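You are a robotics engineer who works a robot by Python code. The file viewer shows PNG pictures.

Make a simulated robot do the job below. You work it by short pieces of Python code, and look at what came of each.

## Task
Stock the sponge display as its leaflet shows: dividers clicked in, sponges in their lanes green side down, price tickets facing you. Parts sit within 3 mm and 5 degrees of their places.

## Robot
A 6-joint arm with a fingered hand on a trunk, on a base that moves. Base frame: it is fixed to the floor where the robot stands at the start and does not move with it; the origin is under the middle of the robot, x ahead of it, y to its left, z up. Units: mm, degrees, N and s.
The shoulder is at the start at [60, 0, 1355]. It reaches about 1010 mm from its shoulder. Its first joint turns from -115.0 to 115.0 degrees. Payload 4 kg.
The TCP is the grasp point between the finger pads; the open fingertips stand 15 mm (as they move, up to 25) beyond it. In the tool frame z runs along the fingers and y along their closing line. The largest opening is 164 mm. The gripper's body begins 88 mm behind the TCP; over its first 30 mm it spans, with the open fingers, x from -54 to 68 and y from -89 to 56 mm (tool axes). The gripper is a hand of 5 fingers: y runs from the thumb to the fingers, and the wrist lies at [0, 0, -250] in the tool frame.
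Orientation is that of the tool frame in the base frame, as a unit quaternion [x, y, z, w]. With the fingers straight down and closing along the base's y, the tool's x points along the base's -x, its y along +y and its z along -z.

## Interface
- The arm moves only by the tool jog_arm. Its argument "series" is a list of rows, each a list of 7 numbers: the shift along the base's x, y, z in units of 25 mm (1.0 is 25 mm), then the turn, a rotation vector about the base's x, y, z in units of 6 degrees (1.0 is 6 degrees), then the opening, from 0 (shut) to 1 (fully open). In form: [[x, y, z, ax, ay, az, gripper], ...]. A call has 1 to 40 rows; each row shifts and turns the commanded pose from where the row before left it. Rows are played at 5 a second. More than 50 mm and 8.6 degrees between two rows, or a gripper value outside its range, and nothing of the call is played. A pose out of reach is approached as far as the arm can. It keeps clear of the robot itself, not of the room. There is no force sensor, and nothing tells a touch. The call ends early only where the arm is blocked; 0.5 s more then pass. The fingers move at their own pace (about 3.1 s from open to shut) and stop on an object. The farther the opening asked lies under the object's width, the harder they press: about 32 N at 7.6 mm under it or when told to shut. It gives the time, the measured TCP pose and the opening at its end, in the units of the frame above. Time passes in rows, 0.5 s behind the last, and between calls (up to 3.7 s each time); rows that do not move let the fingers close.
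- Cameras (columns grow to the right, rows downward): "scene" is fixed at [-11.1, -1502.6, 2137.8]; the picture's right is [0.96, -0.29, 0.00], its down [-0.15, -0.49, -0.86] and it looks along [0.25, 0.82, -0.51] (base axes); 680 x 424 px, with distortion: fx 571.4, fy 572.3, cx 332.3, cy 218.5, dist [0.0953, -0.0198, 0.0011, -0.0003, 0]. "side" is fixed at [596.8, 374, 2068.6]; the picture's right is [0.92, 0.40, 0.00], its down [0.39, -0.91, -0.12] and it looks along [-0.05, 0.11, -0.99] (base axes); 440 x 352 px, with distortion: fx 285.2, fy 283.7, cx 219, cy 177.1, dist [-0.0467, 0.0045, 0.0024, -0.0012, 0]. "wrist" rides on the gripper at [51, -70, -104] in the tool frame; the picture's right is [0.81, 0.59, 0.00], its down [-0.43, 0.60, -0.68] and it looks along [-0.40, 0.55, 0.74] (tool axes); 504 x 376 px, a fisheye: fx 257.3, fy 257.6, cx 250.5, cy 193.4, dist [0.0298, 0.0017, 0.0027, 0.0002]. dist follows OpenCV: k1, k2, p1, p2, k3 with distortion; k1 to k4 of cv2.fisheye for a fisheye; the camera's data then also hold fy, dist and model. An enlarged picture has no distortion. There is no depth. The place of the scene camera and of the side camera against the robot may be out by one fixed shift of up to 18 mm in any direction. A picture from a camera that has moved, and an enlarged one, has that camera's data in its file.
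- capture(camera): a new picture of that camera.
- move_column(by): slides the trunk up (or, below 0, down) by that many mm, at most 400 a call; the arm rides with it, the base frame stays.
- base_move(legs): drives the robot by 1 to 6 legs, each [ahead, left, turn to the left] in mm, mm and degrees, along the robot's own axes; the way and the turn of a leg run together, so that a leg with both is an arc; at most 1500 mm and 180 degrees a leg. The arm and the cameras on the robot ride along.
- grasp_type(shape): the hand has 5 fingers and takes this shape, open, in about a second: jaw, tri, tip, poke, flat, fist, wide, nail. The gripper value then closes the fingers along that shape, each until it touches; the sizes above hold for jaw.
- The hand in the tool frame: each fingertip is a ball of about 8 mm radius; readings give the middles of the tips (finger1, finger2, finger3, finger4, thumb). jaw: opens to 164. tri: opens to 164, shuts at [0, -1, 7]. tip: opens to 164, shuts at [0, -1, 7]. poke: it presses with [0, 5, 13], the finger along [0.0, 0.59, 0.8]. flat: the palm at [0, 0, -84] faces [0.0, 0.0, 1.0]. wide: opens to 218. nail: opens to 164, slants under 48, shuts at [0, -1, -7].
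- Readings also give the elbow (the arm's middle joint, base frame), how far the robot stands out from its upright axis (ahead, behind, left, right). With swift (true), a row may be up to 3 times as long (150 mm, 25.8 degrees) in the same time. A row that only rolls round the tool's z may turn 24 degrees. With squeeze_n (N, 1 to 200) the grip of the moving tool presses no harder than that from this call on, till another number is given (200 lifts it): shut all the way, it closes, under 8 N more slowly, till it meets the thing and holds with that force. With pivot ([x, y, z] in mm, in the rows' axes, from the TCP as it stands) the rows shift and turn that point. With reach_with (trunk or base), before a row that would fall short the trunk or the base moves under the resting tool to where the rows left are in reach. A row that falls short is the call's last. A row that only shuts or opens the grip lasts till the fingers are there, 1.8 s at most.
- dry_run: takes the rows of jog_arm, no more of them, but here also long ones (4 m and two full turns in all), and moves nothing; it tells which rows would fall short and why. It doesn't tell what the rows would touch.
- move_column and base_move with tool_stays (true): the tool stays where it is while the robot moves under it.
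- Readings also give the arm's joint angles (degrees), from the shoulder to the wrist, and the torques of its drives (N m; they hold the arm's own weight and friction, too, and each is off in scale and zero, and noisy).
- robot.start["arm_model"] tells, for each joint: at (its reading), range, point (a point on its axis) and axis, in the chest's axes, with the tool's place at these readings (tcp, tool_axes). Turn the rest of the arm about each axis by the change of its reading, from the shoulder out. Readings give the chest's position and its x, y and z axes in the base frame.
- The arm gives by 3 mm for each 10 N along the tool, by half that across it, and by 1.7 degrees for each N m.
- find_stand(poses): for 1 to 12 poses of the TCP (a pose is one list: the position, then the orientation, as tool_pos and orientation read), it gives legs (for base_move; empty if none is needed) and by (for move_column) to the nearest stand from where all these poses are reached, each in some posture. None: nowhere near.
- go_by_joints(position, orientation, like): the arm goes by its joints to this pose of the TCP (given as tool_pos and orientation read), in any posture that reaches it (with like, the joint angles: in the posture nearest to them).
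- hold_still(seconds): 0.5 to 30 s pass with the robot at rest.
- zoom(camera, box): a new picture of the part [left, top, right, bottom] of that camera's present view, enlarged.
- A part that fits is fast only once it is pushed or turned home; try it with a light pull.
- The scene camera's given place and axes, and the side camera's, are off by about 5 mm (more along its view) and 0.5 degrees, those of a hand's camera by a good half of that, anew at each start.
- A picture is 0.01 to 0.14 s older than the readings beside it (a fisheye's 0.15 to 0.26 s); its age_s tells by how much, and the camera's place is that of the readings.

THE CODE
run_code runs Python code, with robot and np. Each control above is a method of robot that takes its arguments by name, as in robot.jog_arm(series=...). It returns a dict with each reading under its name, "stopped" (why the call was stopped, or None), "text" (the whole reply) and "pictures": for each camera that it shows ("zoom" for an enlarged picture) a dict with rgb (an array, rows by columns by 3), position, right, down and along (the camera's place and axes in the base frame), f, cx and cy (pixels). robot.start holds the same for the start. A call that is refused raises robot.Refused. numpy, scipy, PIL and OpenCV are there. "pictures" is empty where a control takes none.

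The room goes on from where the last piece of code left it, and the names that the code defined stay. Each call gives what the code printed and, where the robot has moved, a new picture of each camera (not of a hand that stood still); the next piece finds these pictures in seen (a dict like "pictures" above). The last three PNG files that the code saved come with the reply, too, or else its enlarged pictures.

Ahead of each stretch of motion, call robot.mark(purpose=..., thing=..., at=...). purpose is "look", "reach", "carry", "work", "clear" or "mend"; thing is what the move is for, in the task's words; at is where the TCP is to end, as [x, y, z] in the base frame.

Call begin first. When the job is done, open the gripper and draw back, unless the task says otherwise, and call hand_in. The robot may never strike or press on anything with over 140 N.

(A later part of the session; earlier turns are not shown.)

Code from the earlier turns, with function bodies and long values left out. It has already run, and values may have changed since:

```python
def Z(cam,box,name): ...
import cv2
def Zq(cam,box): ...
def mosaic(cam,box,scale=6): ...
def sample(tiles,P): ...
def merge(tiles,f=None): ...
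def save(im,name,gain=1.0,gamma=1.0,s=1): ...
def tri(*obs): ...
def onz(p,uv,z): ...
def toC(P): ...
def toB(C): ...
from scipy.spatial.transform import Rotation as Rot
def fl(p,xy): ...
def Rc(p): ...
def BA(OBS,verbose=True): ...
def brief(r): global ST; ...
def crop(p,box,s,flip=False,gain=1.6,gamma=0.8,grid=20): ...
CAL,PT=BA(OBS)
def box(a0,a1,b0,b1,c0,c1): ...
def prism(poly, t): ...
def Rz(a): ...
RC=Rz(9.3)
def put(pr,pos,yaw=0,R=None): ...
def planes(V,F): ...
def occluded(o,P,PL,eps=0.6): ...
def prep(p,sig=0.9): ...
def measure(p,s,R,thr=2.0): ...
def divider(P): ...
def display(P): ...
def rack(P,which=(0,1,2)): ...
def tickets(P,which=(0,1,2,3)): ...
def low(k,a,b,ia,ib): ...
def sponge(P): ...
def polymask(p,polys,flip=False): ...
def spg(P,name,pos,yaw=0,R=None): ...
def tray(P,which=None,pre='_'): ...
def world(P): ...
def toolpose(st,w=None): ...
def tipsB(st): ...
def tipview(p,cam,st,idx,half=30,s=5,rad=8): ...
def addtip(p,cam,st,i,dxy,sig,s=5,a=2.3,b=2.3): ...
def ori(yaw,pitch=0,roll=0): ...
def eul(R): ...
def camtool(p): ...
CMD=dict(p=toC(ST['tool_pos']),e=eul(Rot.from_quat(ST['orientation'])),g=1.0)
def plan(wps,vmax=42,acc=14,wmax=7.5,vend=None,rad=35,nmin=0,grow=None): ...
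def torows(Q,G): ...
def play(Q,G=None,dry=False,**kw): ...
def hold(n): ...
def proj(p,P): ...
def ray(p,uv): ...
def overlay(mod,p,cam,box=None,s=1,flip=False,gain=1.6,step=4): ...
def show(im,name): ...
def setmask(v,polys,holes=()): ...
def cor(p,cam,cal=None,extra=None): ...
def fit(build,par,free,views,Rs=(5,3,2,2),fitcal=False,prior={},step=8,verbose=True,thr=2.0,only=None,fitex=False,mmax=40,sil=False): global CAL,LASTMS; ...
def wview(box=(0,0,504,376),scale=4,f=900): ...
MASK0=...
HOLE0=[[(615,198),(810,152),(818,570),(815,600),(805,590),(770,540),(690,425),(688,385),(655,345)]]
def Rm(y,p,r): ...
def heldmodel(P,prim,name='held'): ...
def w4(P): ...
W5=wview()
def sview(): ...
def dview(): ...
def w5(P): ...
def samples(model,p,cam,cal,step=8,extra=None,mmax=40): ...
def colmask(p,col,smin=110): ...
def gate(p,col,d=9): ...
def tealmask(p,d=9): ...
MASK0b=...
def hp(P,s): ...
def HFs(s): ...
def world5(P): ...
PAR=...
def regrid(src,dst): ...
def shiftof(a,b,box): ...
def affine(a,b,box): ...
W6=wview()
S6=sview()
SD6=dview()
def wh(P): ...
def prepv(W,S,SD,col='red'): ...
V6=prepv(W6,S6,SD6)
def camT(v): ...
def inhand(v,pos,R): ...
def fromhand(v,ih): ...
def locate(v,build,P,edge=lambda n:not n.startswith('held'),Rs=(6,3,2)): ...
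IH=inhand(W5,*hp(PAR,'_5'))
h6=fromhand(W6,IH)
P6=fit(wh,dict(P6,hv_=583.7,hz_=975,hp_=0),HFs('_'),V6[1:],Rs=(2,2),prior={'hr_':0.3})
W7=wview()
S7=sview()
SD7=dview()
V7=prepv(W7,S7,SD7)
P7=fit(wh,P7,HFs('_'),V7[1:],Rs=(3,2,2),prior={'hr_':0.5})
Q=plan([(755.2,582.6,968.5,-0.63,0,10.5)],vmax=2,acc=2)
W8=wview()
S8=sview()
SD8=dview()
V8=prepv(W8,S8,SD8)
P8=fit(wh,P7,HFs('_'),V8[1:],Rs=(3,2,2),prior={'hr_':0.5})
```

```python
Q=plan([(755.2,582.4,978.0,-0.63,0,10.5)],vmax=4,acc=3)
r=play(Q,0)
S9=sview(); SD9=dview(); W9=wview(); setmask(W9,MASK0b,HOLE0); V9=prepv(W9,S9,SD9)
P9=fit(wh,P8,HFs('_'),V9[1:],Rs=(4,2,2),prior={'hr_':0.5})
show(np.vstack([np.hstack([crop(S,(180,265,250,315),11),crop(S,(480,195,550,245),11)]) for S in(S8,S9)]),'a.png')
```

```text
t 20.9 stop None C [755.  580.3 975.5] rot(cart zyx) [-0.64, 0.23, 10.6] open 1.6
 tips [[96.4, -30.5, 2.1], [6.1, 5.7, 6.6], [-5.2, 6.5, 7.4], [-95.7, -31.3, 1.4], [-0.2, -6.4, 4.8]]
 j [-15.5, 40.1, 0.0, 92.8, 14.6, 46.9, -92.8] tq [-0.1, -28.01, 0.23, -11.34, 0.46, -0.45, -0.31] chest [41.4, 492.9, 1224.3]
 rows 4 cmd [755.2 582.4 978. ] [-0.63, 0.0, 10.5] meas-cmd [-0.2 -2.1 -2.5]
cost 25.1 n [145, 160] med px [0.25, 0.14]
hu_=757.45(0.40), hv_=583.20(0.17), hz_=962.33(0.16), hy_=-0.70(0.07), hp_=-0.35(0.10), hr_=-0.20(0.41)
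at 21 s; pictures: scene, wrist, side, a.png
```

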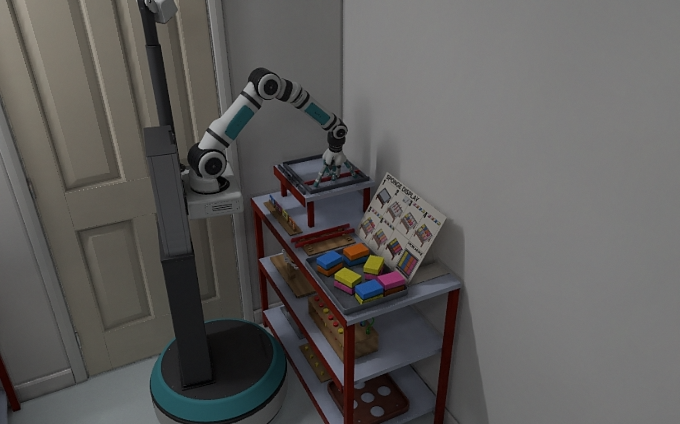

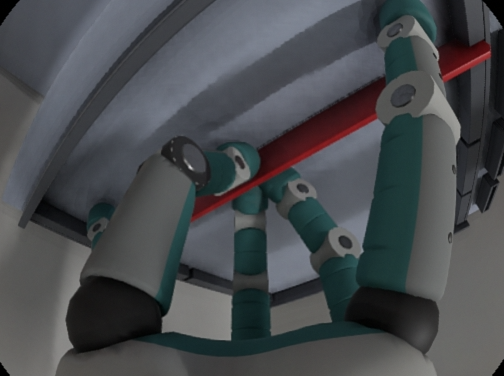

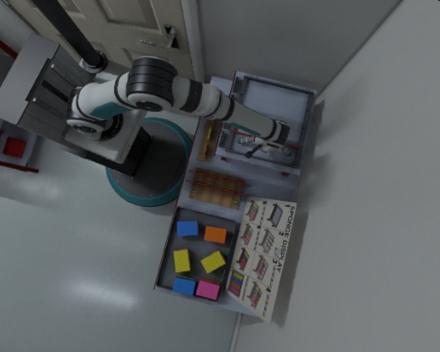

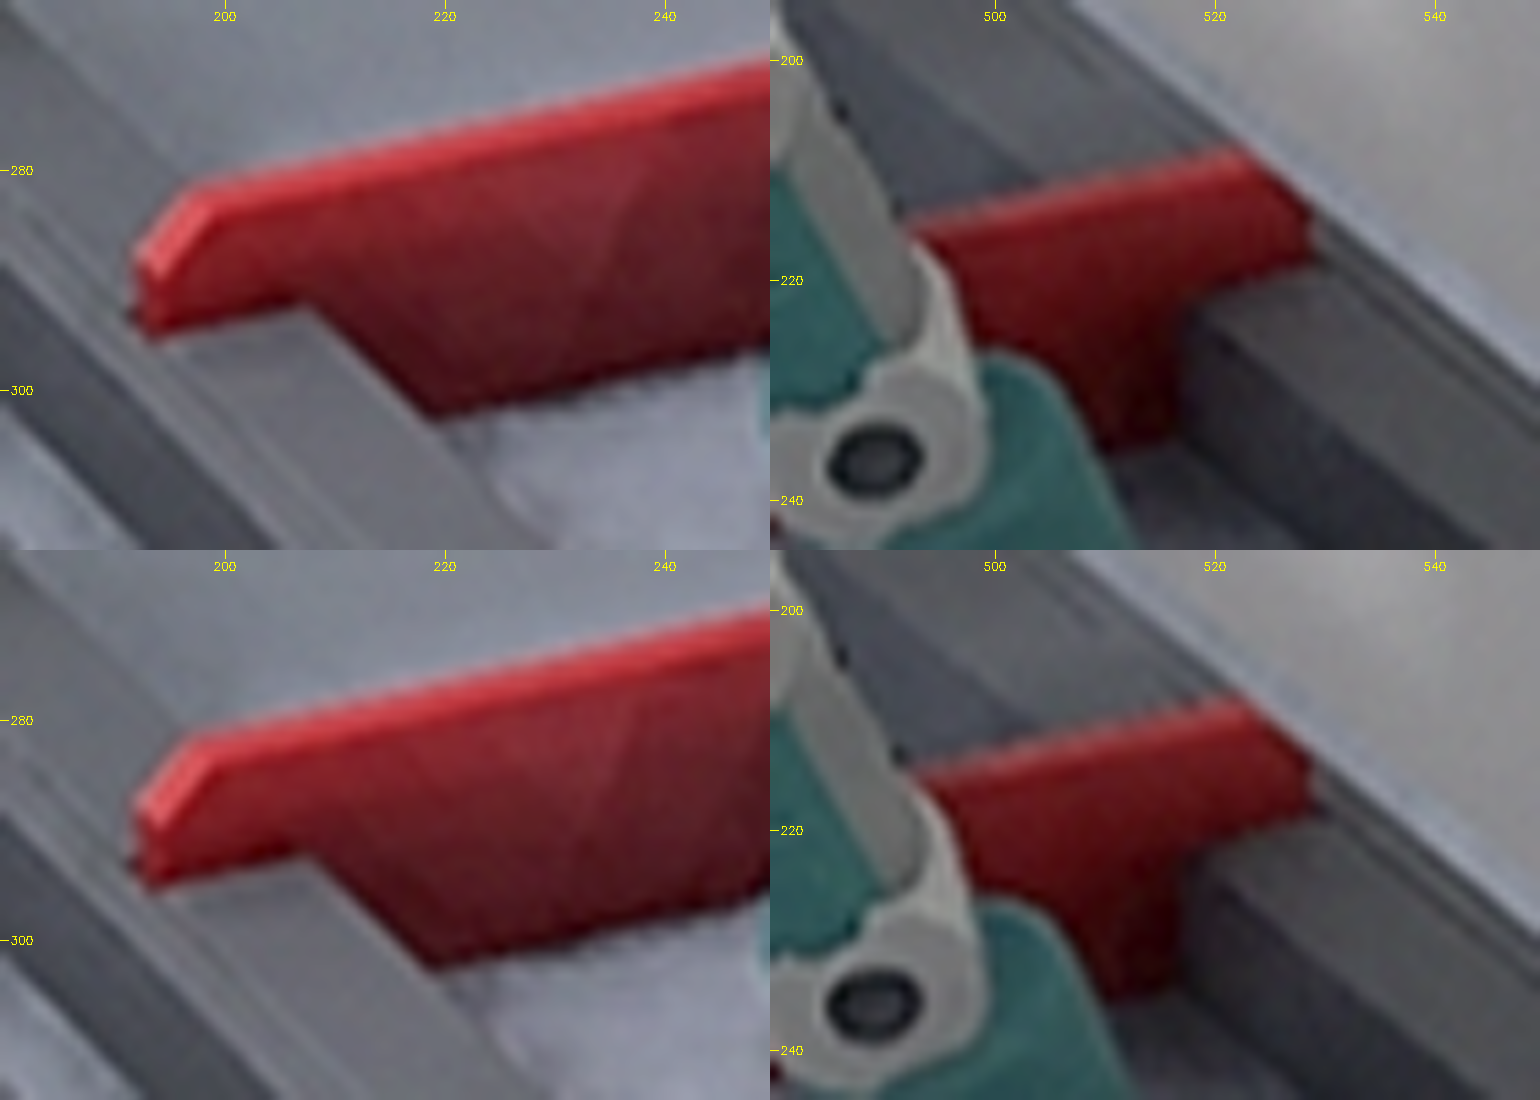

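```python
def opened(g,n=1): return hold(n),np.full(n,g/164)
def release_div_and_next(v):
    robot.mark(purpose='clear',thing='divider',at=toB([CMD['p'][0],CMD['p'][1],1020]).tolist())
    p=CMD['p']
    Q=plan([(p[0],p[1]-2,1022,-0.6,0,7),(640,min(v+30,415),1022,-0.6,0,0),(610.6,v,900,-0.6),(610.6,v,826.6,-0.6)],vmax=42,acc=10,vend=5,rad=[16,50,40])
    robot.mark(purpose='reach',thing='divider',at=toB([610.6,v,826.6]).tolist())
    G=np.r_[10,14,np.full(len(Q)-1,18),0,0]/164
    return play(np.vstack([hold(1),Q,Q[-1],Q[-1]]),G)
r=release_div_and_next(364.4)
W10=wview(); setmask(W10,MASK0,HOLE0); S10=merge(mosaic('scene',[280,200,385,265])); SD10=merge(mosaic('side',[180,160,255,218])); V10=prepv(W10,S10,SD10)
def wr(P,which=(0,)):
    m=rack(P,which); pos,R=hp(P,'_'); m['held']=put(divider(P),pos,R=R); m.update(tickets(P)); m.update(tray(P,['B0','B1','A0','A1'])); return m
P10=dict(PAR); P10.update(zip(HFs('_'),[611,363,811,-0.7,0,-10]))
P10=fit(wr,P10,HFs('_'),V10,Rs=(8,5,3,2),fitex=True)
show(overlay(wr(P10),W10,'wrist',flip=True),'a.png')
```

```text
t 27.0 stop None C [610.4 362.  826. ] rot(cart zyx) [-0.81, -0.13, 0.22] open 2.3
 tips [[106.3, -34.6, -5.2], [5.4, 7.0, 7.1], [-5.2, 6.5, 7.4], [-106.6, -33.8, -5.1], [0.0, -5.9, 3.8]]
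 j [4.9, 44.9, 0.0, 116.3, 0.5, 18.6, -103.7] tq [0.18, -22.83, 0.1, -4.96, 0.06, -0.12, -0.29] chest [41.5, 490.1, 1224.8]
 rows 20 cmd [610.6 364.4 826.6] [-0.6, 0.0, 0.0] meas-cmd [-0.2 -2.4 -0.6]
cost 71.0 n [319, 185, 151] med px [0.5, 0.45, 0.26]
hu_=611.25(0.23), hv_=363.74(0.12), hz_=812.35(0.15), hy_=-0.94(0.06), hp_=0.26(0.10), hr_=-10.36(0.31)
ex [array([ 0.43,  1.05,  1.08, -0.1 , -0.06, -0.14])]
at 27 s; pictures: scene, wrist, side, a.png
```

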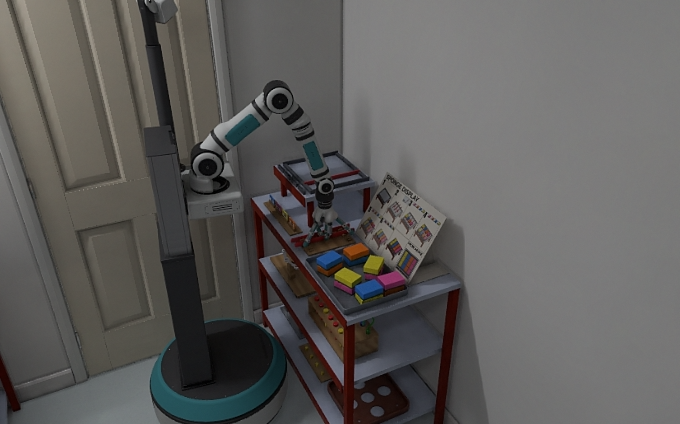

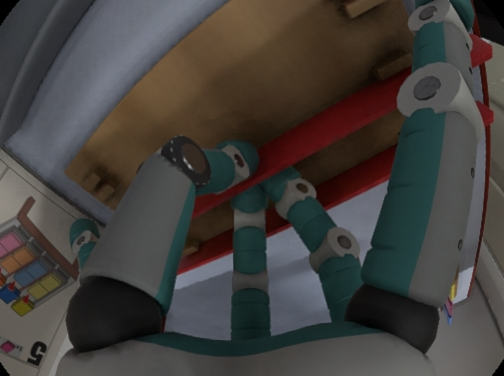

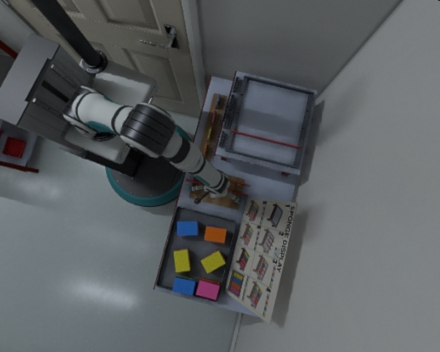

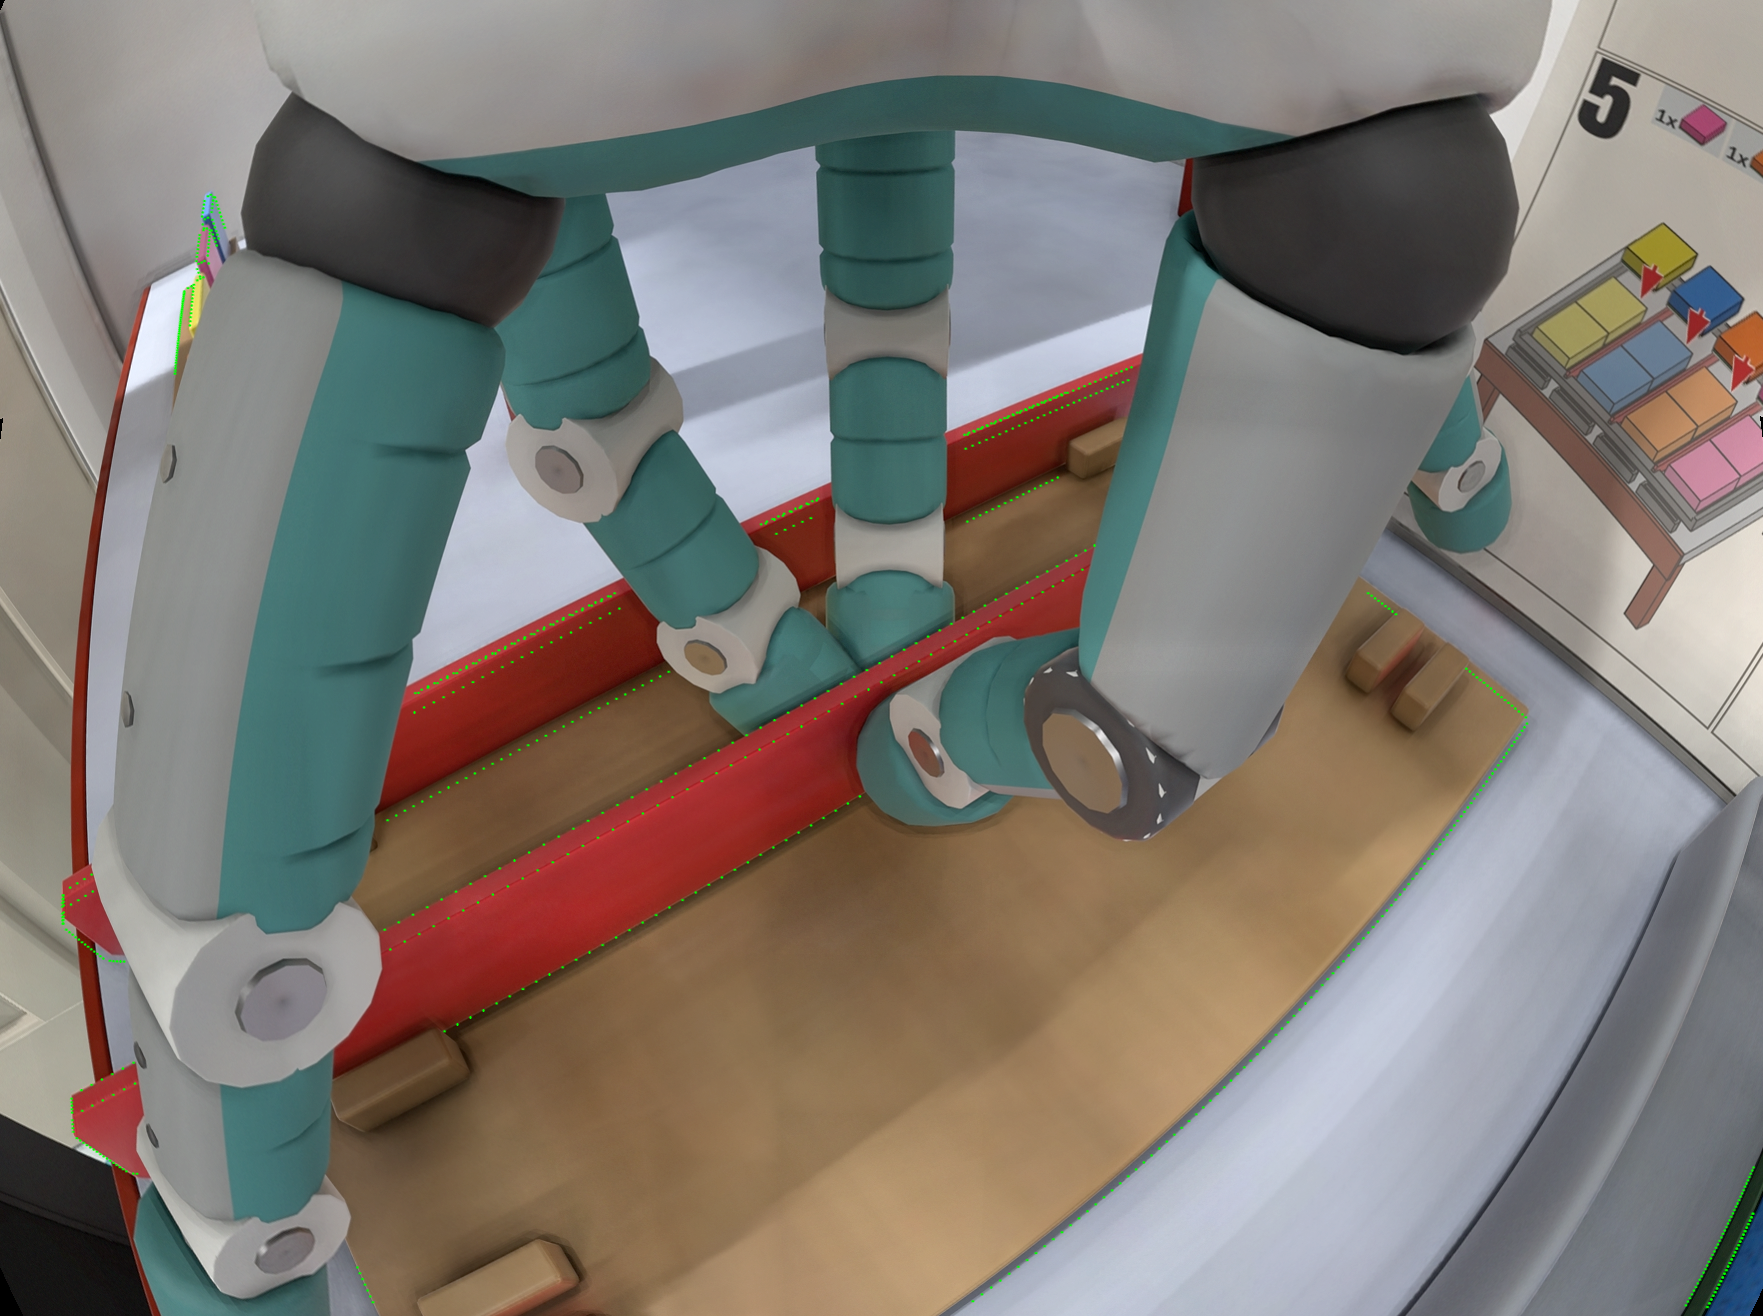

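```python
R1s=sview(); R1d=dview()   # clear views of the display with one divider
robot.mark(purpose='carry',thing='divider',at=toB([755.2,661.2,975]).tolist())
def carry_div(v,u=755.2,z=990.5):
    p=CMD['p']
    Q=plan([(p[0],p[1],890,-0.6),(620,min(p[1]+30,415),1024,-0.6,0,2),(u,v,1024,-0.63,0,10.5),(u,v,z,-0.63,0,10.5)],vmax=42,acc=9,vend=4,rad=[25,45,22])
    return play(Q,0)
r=carry_div(661.2)
W11=wview(); setmask(W11,MASK0b,HOLE0); S11=sview(); SD11=dview(); V11=prepv(W11,S11,SD11)
P11=dict(PAR); P11.update(zip(HFs('_'),[759,662,977,-0.62,0,0]))
P11=fit(wh,P11,HFs('_'),V11[1:],Rs=(4,2,2),prior={'hr_':0.5})
show(np.hstack([overlay(wh(P11),SD11,'side',(145,245,215,300),10),overlay(wh(P11),SD11,'side',(535,340,605,395),10)]),'b.png')
show(crop(W11,(0,0,1763,1316),1,True,grid=0),'a.png')
```

```text
t 31.5 stop None C [754.  659.9 990.4] rot(cart zyx) [-0.68, -0.22, 10.57] open 2.2
 tips [[100.5, -32.0, 0.7], [6.3, 3.5, 5.4], [-5.4, 4.1, 6.7], [-100.3, -31.6, -0.4], [-0.3, -0.1, 1.4]]
 j [-23.2, 40.3, 0.0, 89.9, 13.9, 47.7, -84.4] tq [0.48, -24.69, 0.15, -9.99, 0.23, -0.03, -0.31] chest [41.0, 491.3, 1225.0]
 rows 20 cmd [755.2 661.2 990.5] [-0.63, 0.0, 10.5] meas-cmd [-1.2 -1.3 -0.1]
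Traceback (most recent call last):
  File "code35", line 11, in <module>
    P11=fit(wh,P11,HFs('_'),V11[1:],Rs=(4,2,2),prior={'hr_':0.5})
  File "code21", line 18, in fit
    mod=build(par); ms=[measure(p,samples(mod,p,c,cal,step,p.get('ex'),mmax),R*p.get('rs',1),thr) for p,c in views]
                        ~~~~~~~^^^^^^^^^^^^^^^^^^^^^^^^^^^^^^^^^^^^^^^^^^^^^^^^^^^^^^^^^^^^^^^^^^
  File "code12", line 54, in measure
    prof=prof+cv2.remap(g,X[...,0].copy(),X[...,1].copy(),cv2.INTER_CUBIC)/5
              ~~~~~~~~~^^^^^^^^^^^^^^^^^^^^^^^^^^^^^^^^^^^^^^^^^^^^^^^^^^^
cv2.error: OpenCV(4.12.0) /io/opencv/modules/imgproc/src/imgwarp.cpp:1703: error: (-215:Assertion failed) !_map1.empty() in function 'remap'
at 31 s; pictures: scene, wrist, side, 465_zoom.png, 466_zoom.png, 467_zoom.png
```

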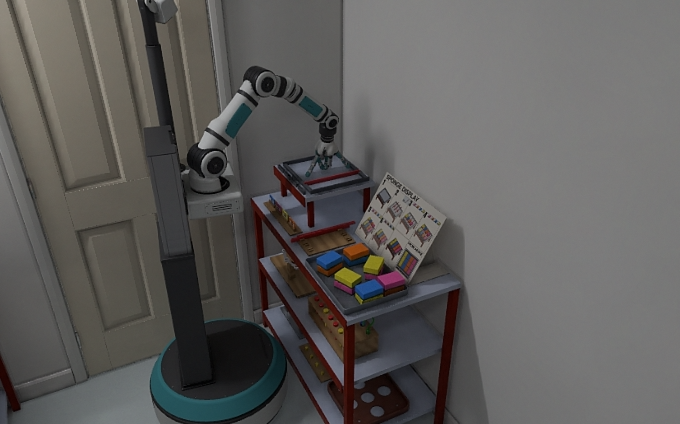

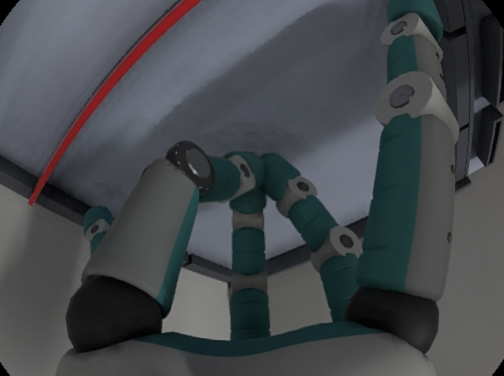

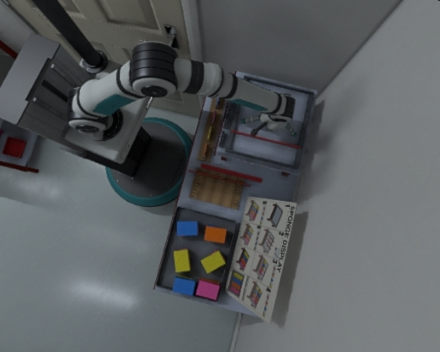

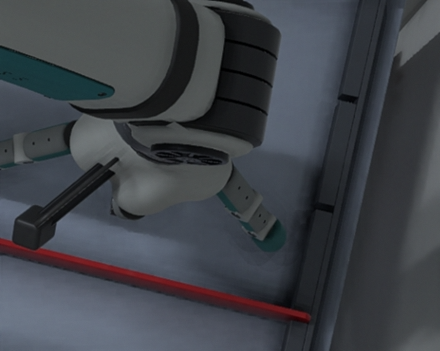

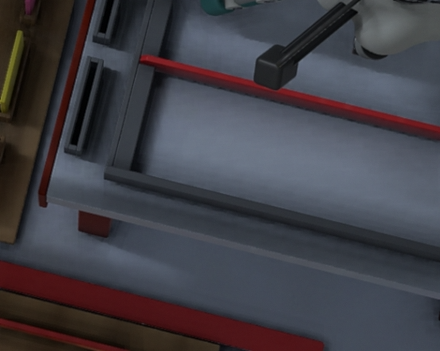

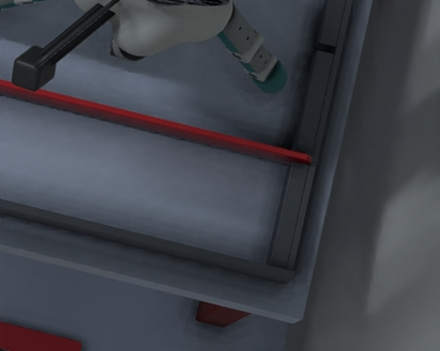

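```python
SDa=merge(mosaic('side',[180,140,290,215])); Sa=merge(mosaic('scene',[280,195,385,262]))
def topview(views,cam,z,u0,u1,v0,v1,res=0.4,gain=1.7):
    uu,vv=np.meshgrid(np.arange(u1,u0,-res),np.arange(v1,v0,-res),indexing='ij')
    q=cor(views,cam,CAL,views.get('ex')); im=sample([q],toB(np.stack([uu,vv,0*uu+z],-1)))
    im=np.clip(255*(im*gain/255).clip(0,1)**0.8,0,255).astype(np.uint8).copy()
    for u in range(int(u0//20+1)*20,int(u1),20): y=int((u1-u)/res); cv2.line(im,(0,y),(8,y),(255,255,0)); cv2.putText(im,str(u),(10,y+4),0,0.4,(255,255,0))
    for v in range(int(v0//20+1)*20,int(v1),20): x=int((v1-v)/res); cv2.line(im,(x,0),(x,8),(255,255,0)); cv2.putText(im,str(v),(x-12,20),0,0.4,(255,255,0))
    return im
show(topview(SDa,'side',804,440,830,270,540,0.33),'a.png'); show(crop(Sa,(0,0)+Sa['rgb'].shape[1::-1],2),'b.png')
```

```text
at 31 s; pictures: a.png, b.png
```

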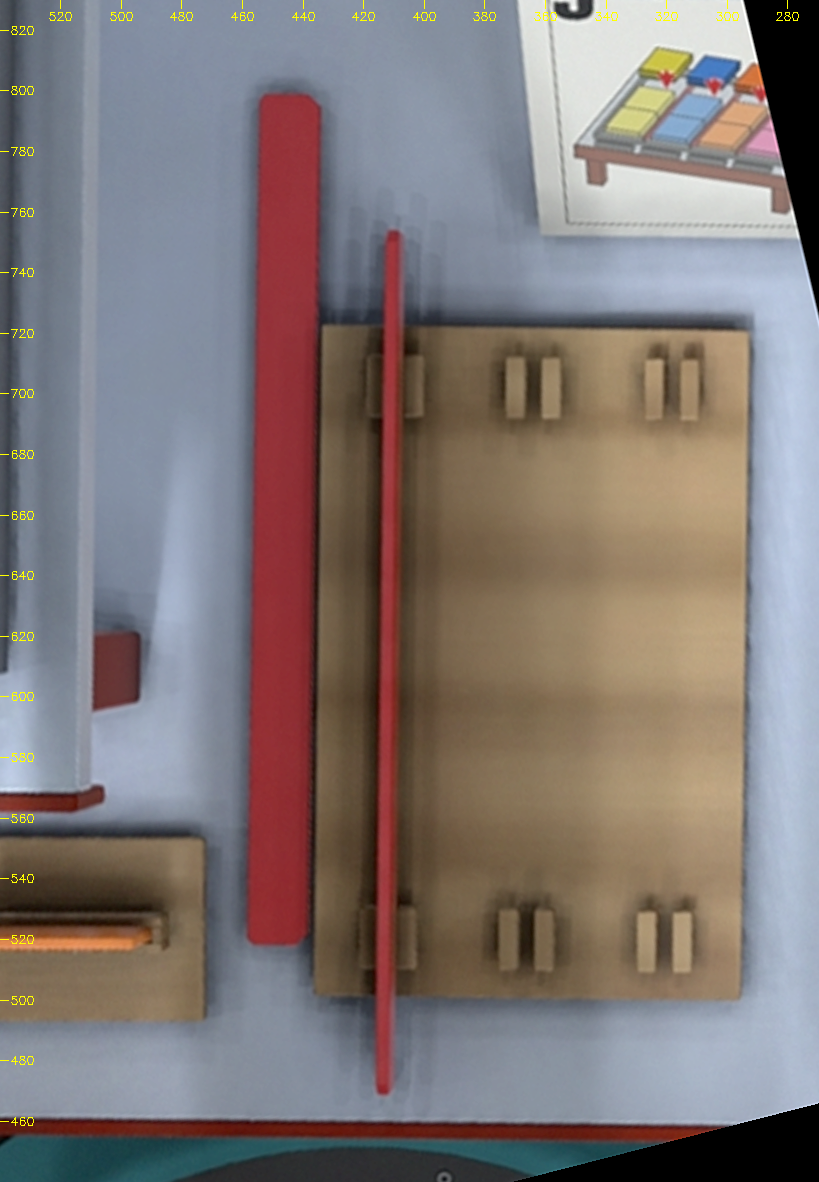

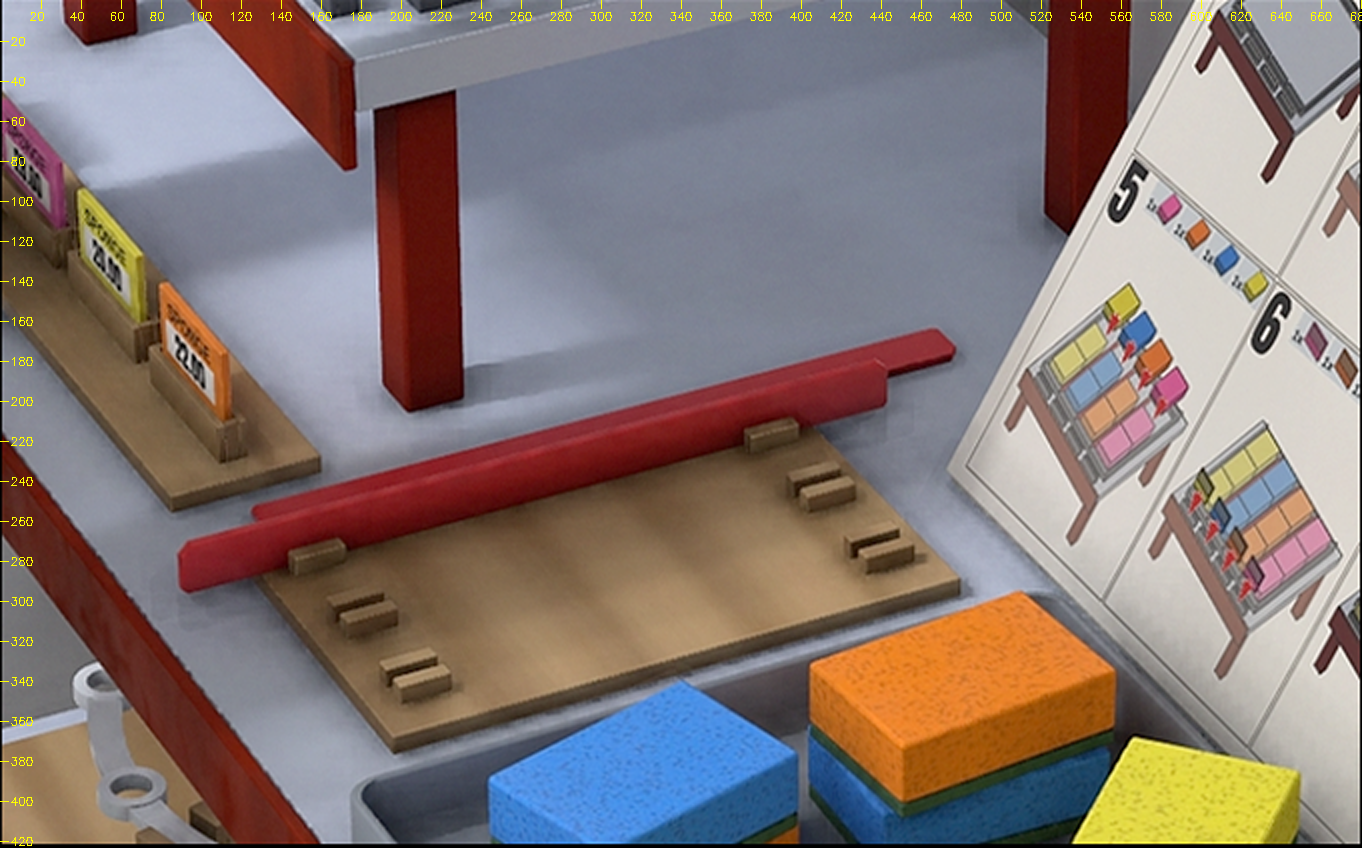

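```python
robot.mark(purpose='reach',thing='divider',at=toB([610.6,409.4,826.3]).tolist())
p=CMD['p']
Q=plan([(p[0],p[1]-2,1024,-0.6,0,8),(630,409.4,1024,-0.6,0,0),(610.6,409.4,900,-0.6),(610.6,409.4,826.3,-0.6)],vmax=42,acc=10,vend=5,rad=[16,45,40])
GD=0.9/164
G=np.r_[np.full(len(Q),18/164),GD,GD,GD]
r=play(np.vstack([Q,Q[-1],Q[-1],Q[-1]]),G,squeeze_n=14)
W12=wview(); setmask(W12,MASK0,HOLE0); S12=merge(mosaic('scene',[280,195,385,260])); SD12=merge(mosaic('side',[180,150,255,208])); V12=prepv(W12,S12,SD12)
show(crop(W12,(0,0,1763,1316),1,True,grid=0),'a.png'); show(crop(S12,(0,0)+S12['rgb'].shape[1::-1],2),'b.png')
```

```text
t 37.3 stop None C [610.1 408.1 825.8] rot(cart zyx) [-0.7, 0.0, 0.0] open 0.0
 tips [[98.9, -32.3, 0.5], [7.2, 8.2, 8.1], [-4.8, 6.7, 8.4], [-99.6, -32.2, -0.6], [0.1, -6.4, 6.6]]
 j [-1.0, 44.4, 0.0, 117.9, 0.4, 17.6, -97.7] tq [-0.15, -21.78, 0.04, -5.0, 0.12, -0.01, -0.31] chest [41.7, 492.1, 1225.7]
 rows 21 cmd [610.6 409.4 826.3] [-0.6, 0.0, 0.0] meas-cmd [-0.5 -1.3 -0.5]
at 37 s; pictures: scene, wrist, side, a.png, b.png
```

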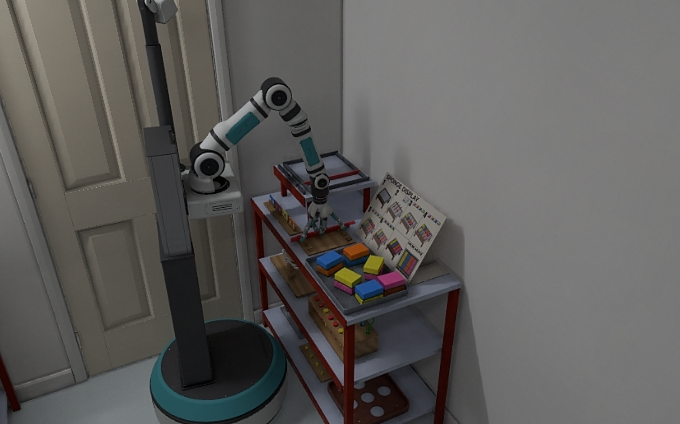

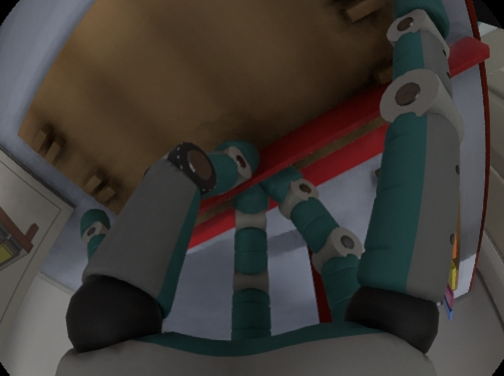

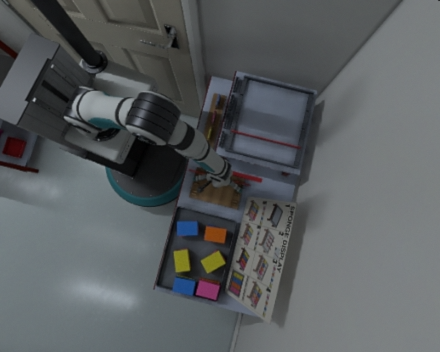

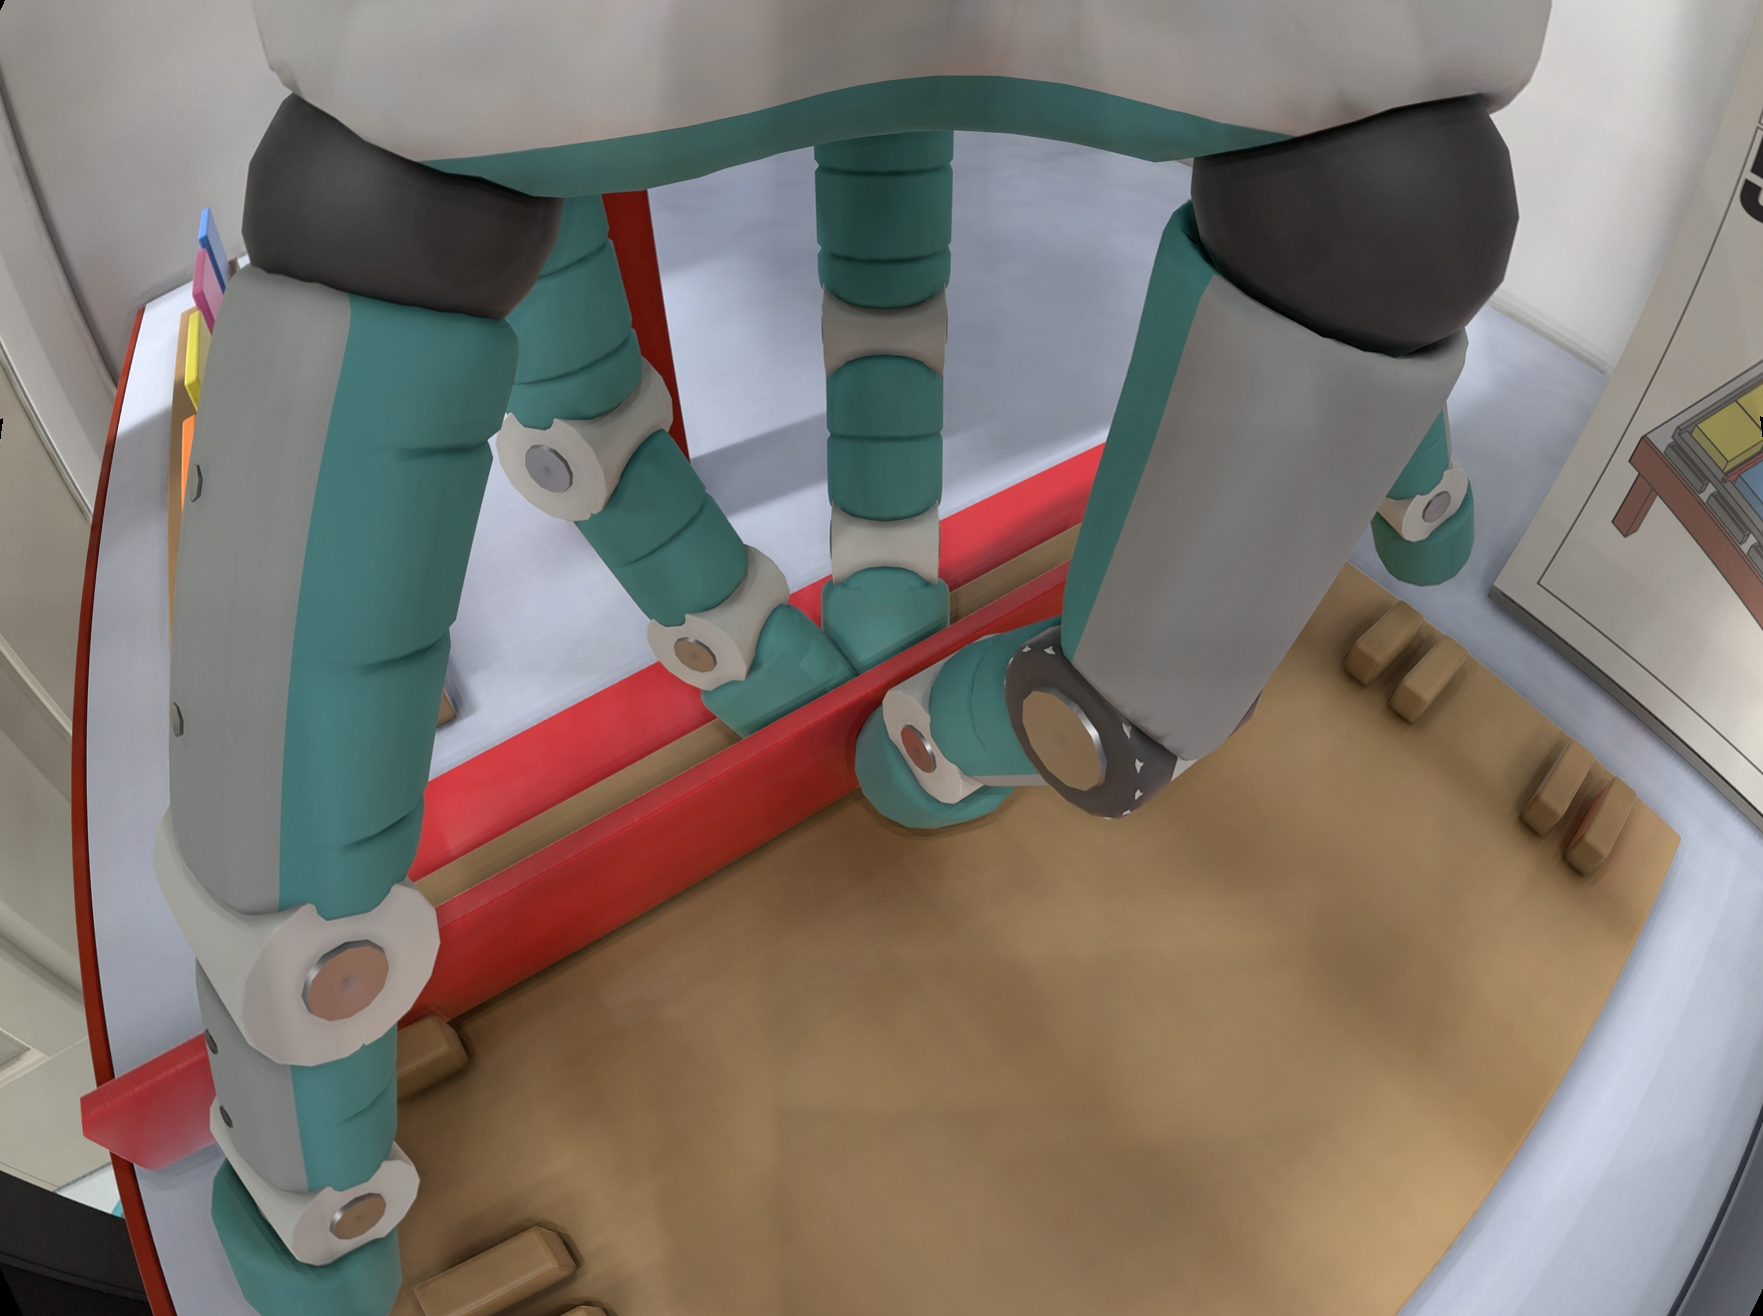

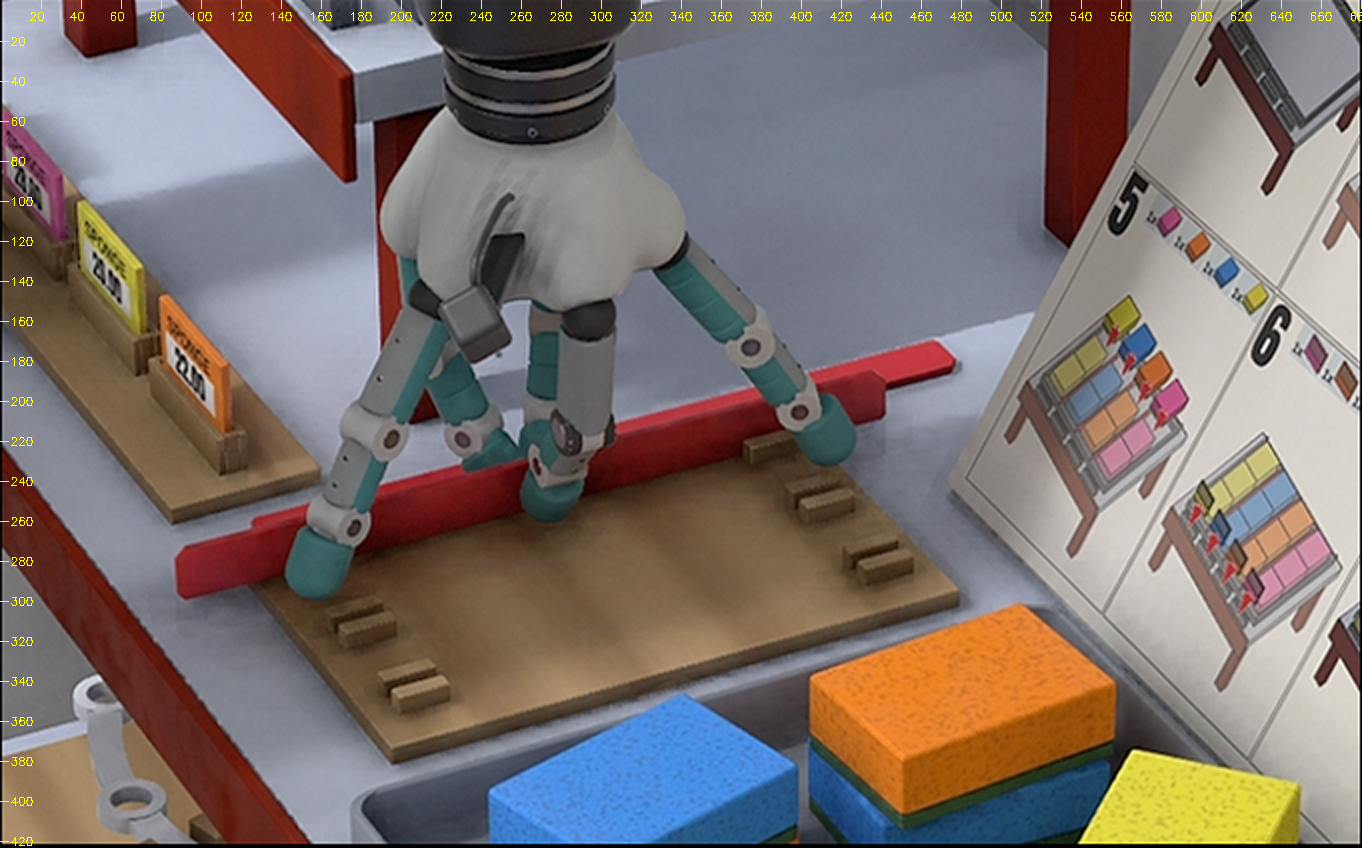

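```python
def score(v,mod,cam='wrist'):
    m=measure(v,samples(mod,v,cam,CAL,8,v.get('ex')),2.5*v.get('rs',1)); r=((m['uv']-m['m'])*m['n']).sum(1)/v.get('rs',1)
    return float((np.exp(-(r/0.8)**2)*np.minimum(1,m['G']/8)).sum())
def locate(v,build,P,edge=lambda n:not n.startswith('held'),n=7,ex0=None):
    e=v.get('edge'); v['edge']=edge; x=v['exs']; v['exs']=[2,2,2,.4,.4,.4]; rng=np.random.default_rng(0); best=[]; mod=build(P); b=lambda P:mod
    ex0=np.zeros(6) if ex0 is None else ex0
    for i in range(n):
        v['ex']=ex0+(rng.normal(size=6)*[1.1,1.1,1.1,.1,.1,.1] if i else 0)
        fit(b,P,[],[(v,'wrist')],Rs=(8,4,2),fitex=True,verbose=False,step=14,mmax=25); best.append((score(v,mod),v['ex'].copy()))
    best.sort(key=lambda a:-a[0]); v['ex']=best[0][1]; fit(b,P,[],[(v,'wrist')],Rs=(2,2),fitex=True,verbose=False)
    print('locate',[round(s) for s,_ in best],np.round(v['ex'],2).tolist()); v['exs']=x
    if e: v['edge']=e
    else: del v['edge']
PAR.update(bh=7.5,bg=2.9,bw=6.3,bl=10,bx=90.5,fu=659,fv=447.2,fy=-0.85)
def rack(P,which=(0,1,2)):
    m={}
    for i in which: m['div%d'%i]=put(divider(P),(P['vu%d'%i],P['vv%d'%i],P['vz']),P['vy%d'%i])
    m['rack']=put(box(-P['ra'],P['ra'],-P['rb'],P['rb'],P['cz'],P['rz']),(P['ru'],P['rv'],0),P['ryaw'])
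    for i in range(3):
        for s in(-1,1):
            for t in(-1,1): m['blk%d%d%d'%(i,s,t)]=put(box(s*P['bx']-P['bl'],s*P['bx']+P['bl'],(1-i)*45.1+t*P['bg'],(1-i)*45.1+t*(P['bg']+P['bw']),P['rz'],P['rz']+P['bh']),(P['ru'],P['rv'],0),P['ryaw'])
    return m
def flat(P):
    V,F=divider(P); return put((V-[0,0,P['vh']/2],F),(P['fu'],P['fv'],P['cz']+P['vt']/2+0.1),R=Rm(P['fy'],0,-90))
def wr(P):
    m=rack(P,()); pos,R=hp(P,'_'); m['held']=put(divider(P),pos,R=R); m['flat']=flat(P); m.update(tickets(P)); return m
MASK0c=MASK0+MASK0b+[[(1340,400),(1480,400),(1480,600),(1340,600)],[(1000,620),(1100,600),(1100,800),(1000,800)]]
setmask(W12,MASK0c,HOLE0); W12['mask']|=tealmask(W12)
P12=dict(PAR); P12.update(zip(HFs('_'),[611,408.3,809.5,-0.7,0,-3]))
locate(W12,wr,P12)
P12=fit(wr,P12,HFs('_')+['bh','bg','bw','bl','bx','fv','fy'],V12,Rs=(6,3,2),fitex=True)
show(overlay(wr(P12),W12,'wrist',flip=True),'a.png')
```

```text
locate [144, 144, 113, 112, 111, 103, 101] [-2.26, 0.12, 0.13, 0.02, 0.09, -0.04]
cost 87.2 n [414, 136, 131] med px [0.6, 0.74, 0.68]
hu_=611.75(0.28), hv_=408.88(0.15), hz_=809.70(0.20), hy_=0.04(0.08), hp_=0.24(0.12), hr_=-3.08(0.43), bh=7.53(0.22), bg=3.10(0.08), bw=6.04(0.10), bl=10.11(0.17), bx=90.85(0.22), fv=447.50(0.24), fy=-0.54(0.16)
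ex [array([-1.6 ,  0.05,  0.05,  0.02, -0.02, -0.21])]
at 37 s; pictures: a.png
```

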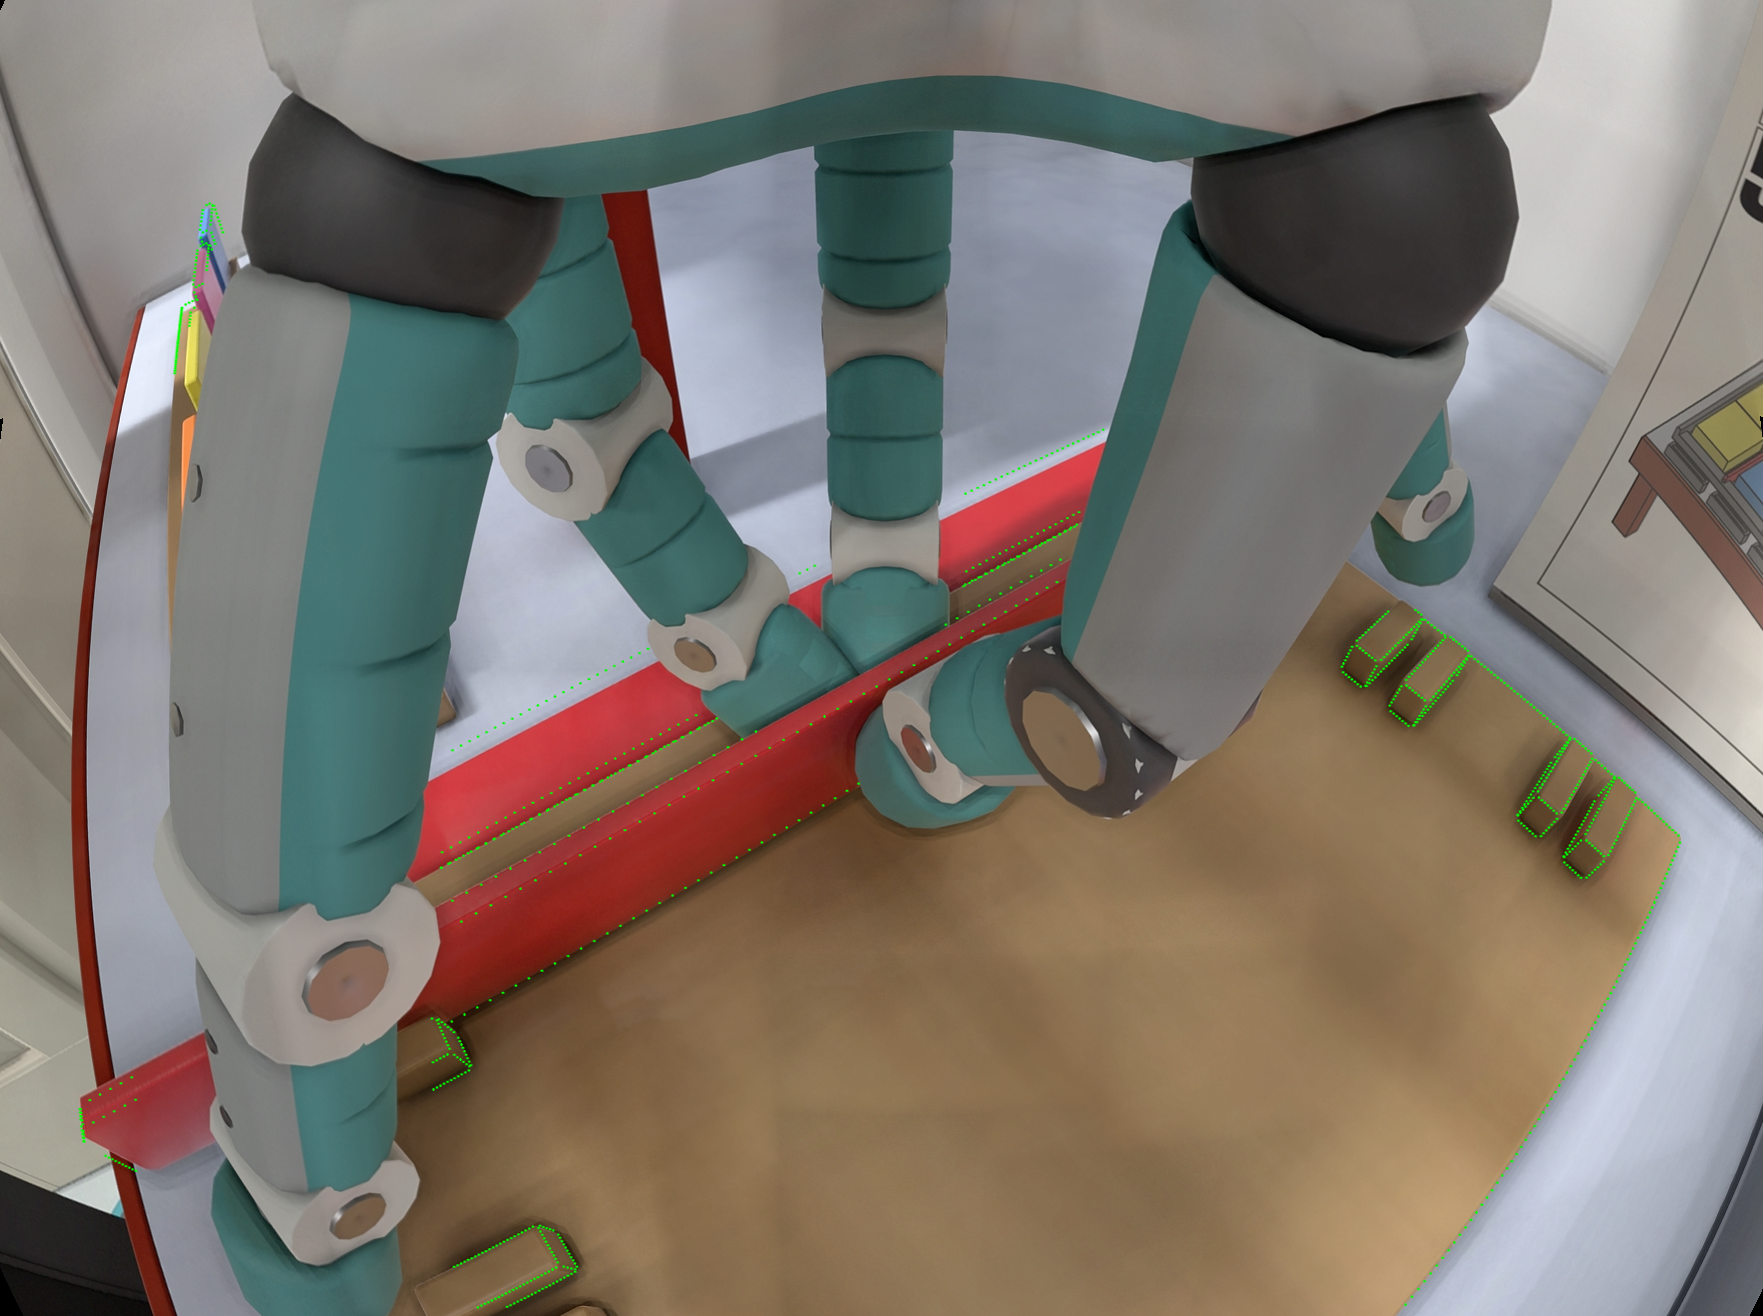

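```python
robot.mark(purpose='carry',thing='divider',at=toB([755.2,740,975]).tolist())
p=CMD['p']; r=play(plan([(p[0],p[1],846,-0.6)],vmax=8,acc=4),GD)
W13=wview(); setmask(W13,MASK0c,HOLE0); W13['mask']|=tealmask(W13); S13=merge(mosaic('scene',[280,195,385,260])); SD13=merge(mosaic('side',[180,150,255,208])); V13=prepv(W13,S13,SD13)
P13=dict(P12); P13.update(zip(HFs('_'),[611,408.3,829.5,-0.6,0,-4]))
locate(W13,wr,P13)
P13=fit(wr,P13,HFs('_')+['fv','fy','cz'],V13,Rs=(9,6,3,2),fitex=True)
show(overlay(wr(P13),W13,'wrist',flip=True),'a.png'); show(overlay(wr(P13),S13,'scene',(60,100,500,320),s=3),'b.png')
```

```text
t 38.7 stop None C [609.6 408.5 845.3] rot(cart zyx) [-0.7, 0.0, 0.0] open 0.0
 tips [[96.0, -31.1, 1.7], [7.2, 8.2, 8.1], [-4.6, 8.0, 7.7], [-95.5, -31.5, 1.4], [0.1, -6.4, 6.6]]
 j [-1.1, 41.3, 0.0, 119.0, 0.4, 19.6, -97.6] tq [-0.06, -21.29, 0.29, -6.09, 0.1, 0.01, -0.38] chest [41.6, 492.2, 1225.8]
 rows 5 cmd [610.6 409.4 846. ] [-0.6, 0.0, 0.0] meas-cmd [-1.  -0.9 -0.7]
locate [104, 104, 104, 103, 101, 69, 63] [-1.21, -0.09, 0.05, 0.23, 0.26, 0.28]
cost 93.3 n [362, 157, 128] med px [0.85, 0.13, 1.3]
hu_=610.99(0.25), hv_=410.13(0.14), hz_=830.88(0.15), hy_=-0.55(0.09), hp_=1.02(0.10), hr_=-2.66(0.37), fv=463.26(0.42), fy=7.06(0.29), cz=800.16(0.34)
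ex [array([-0.12, -0.96,  0.32,  0.08, -0.01,  0.02])]
at 39 s; pictures: scene, wrist, side, a.png, b.png
```

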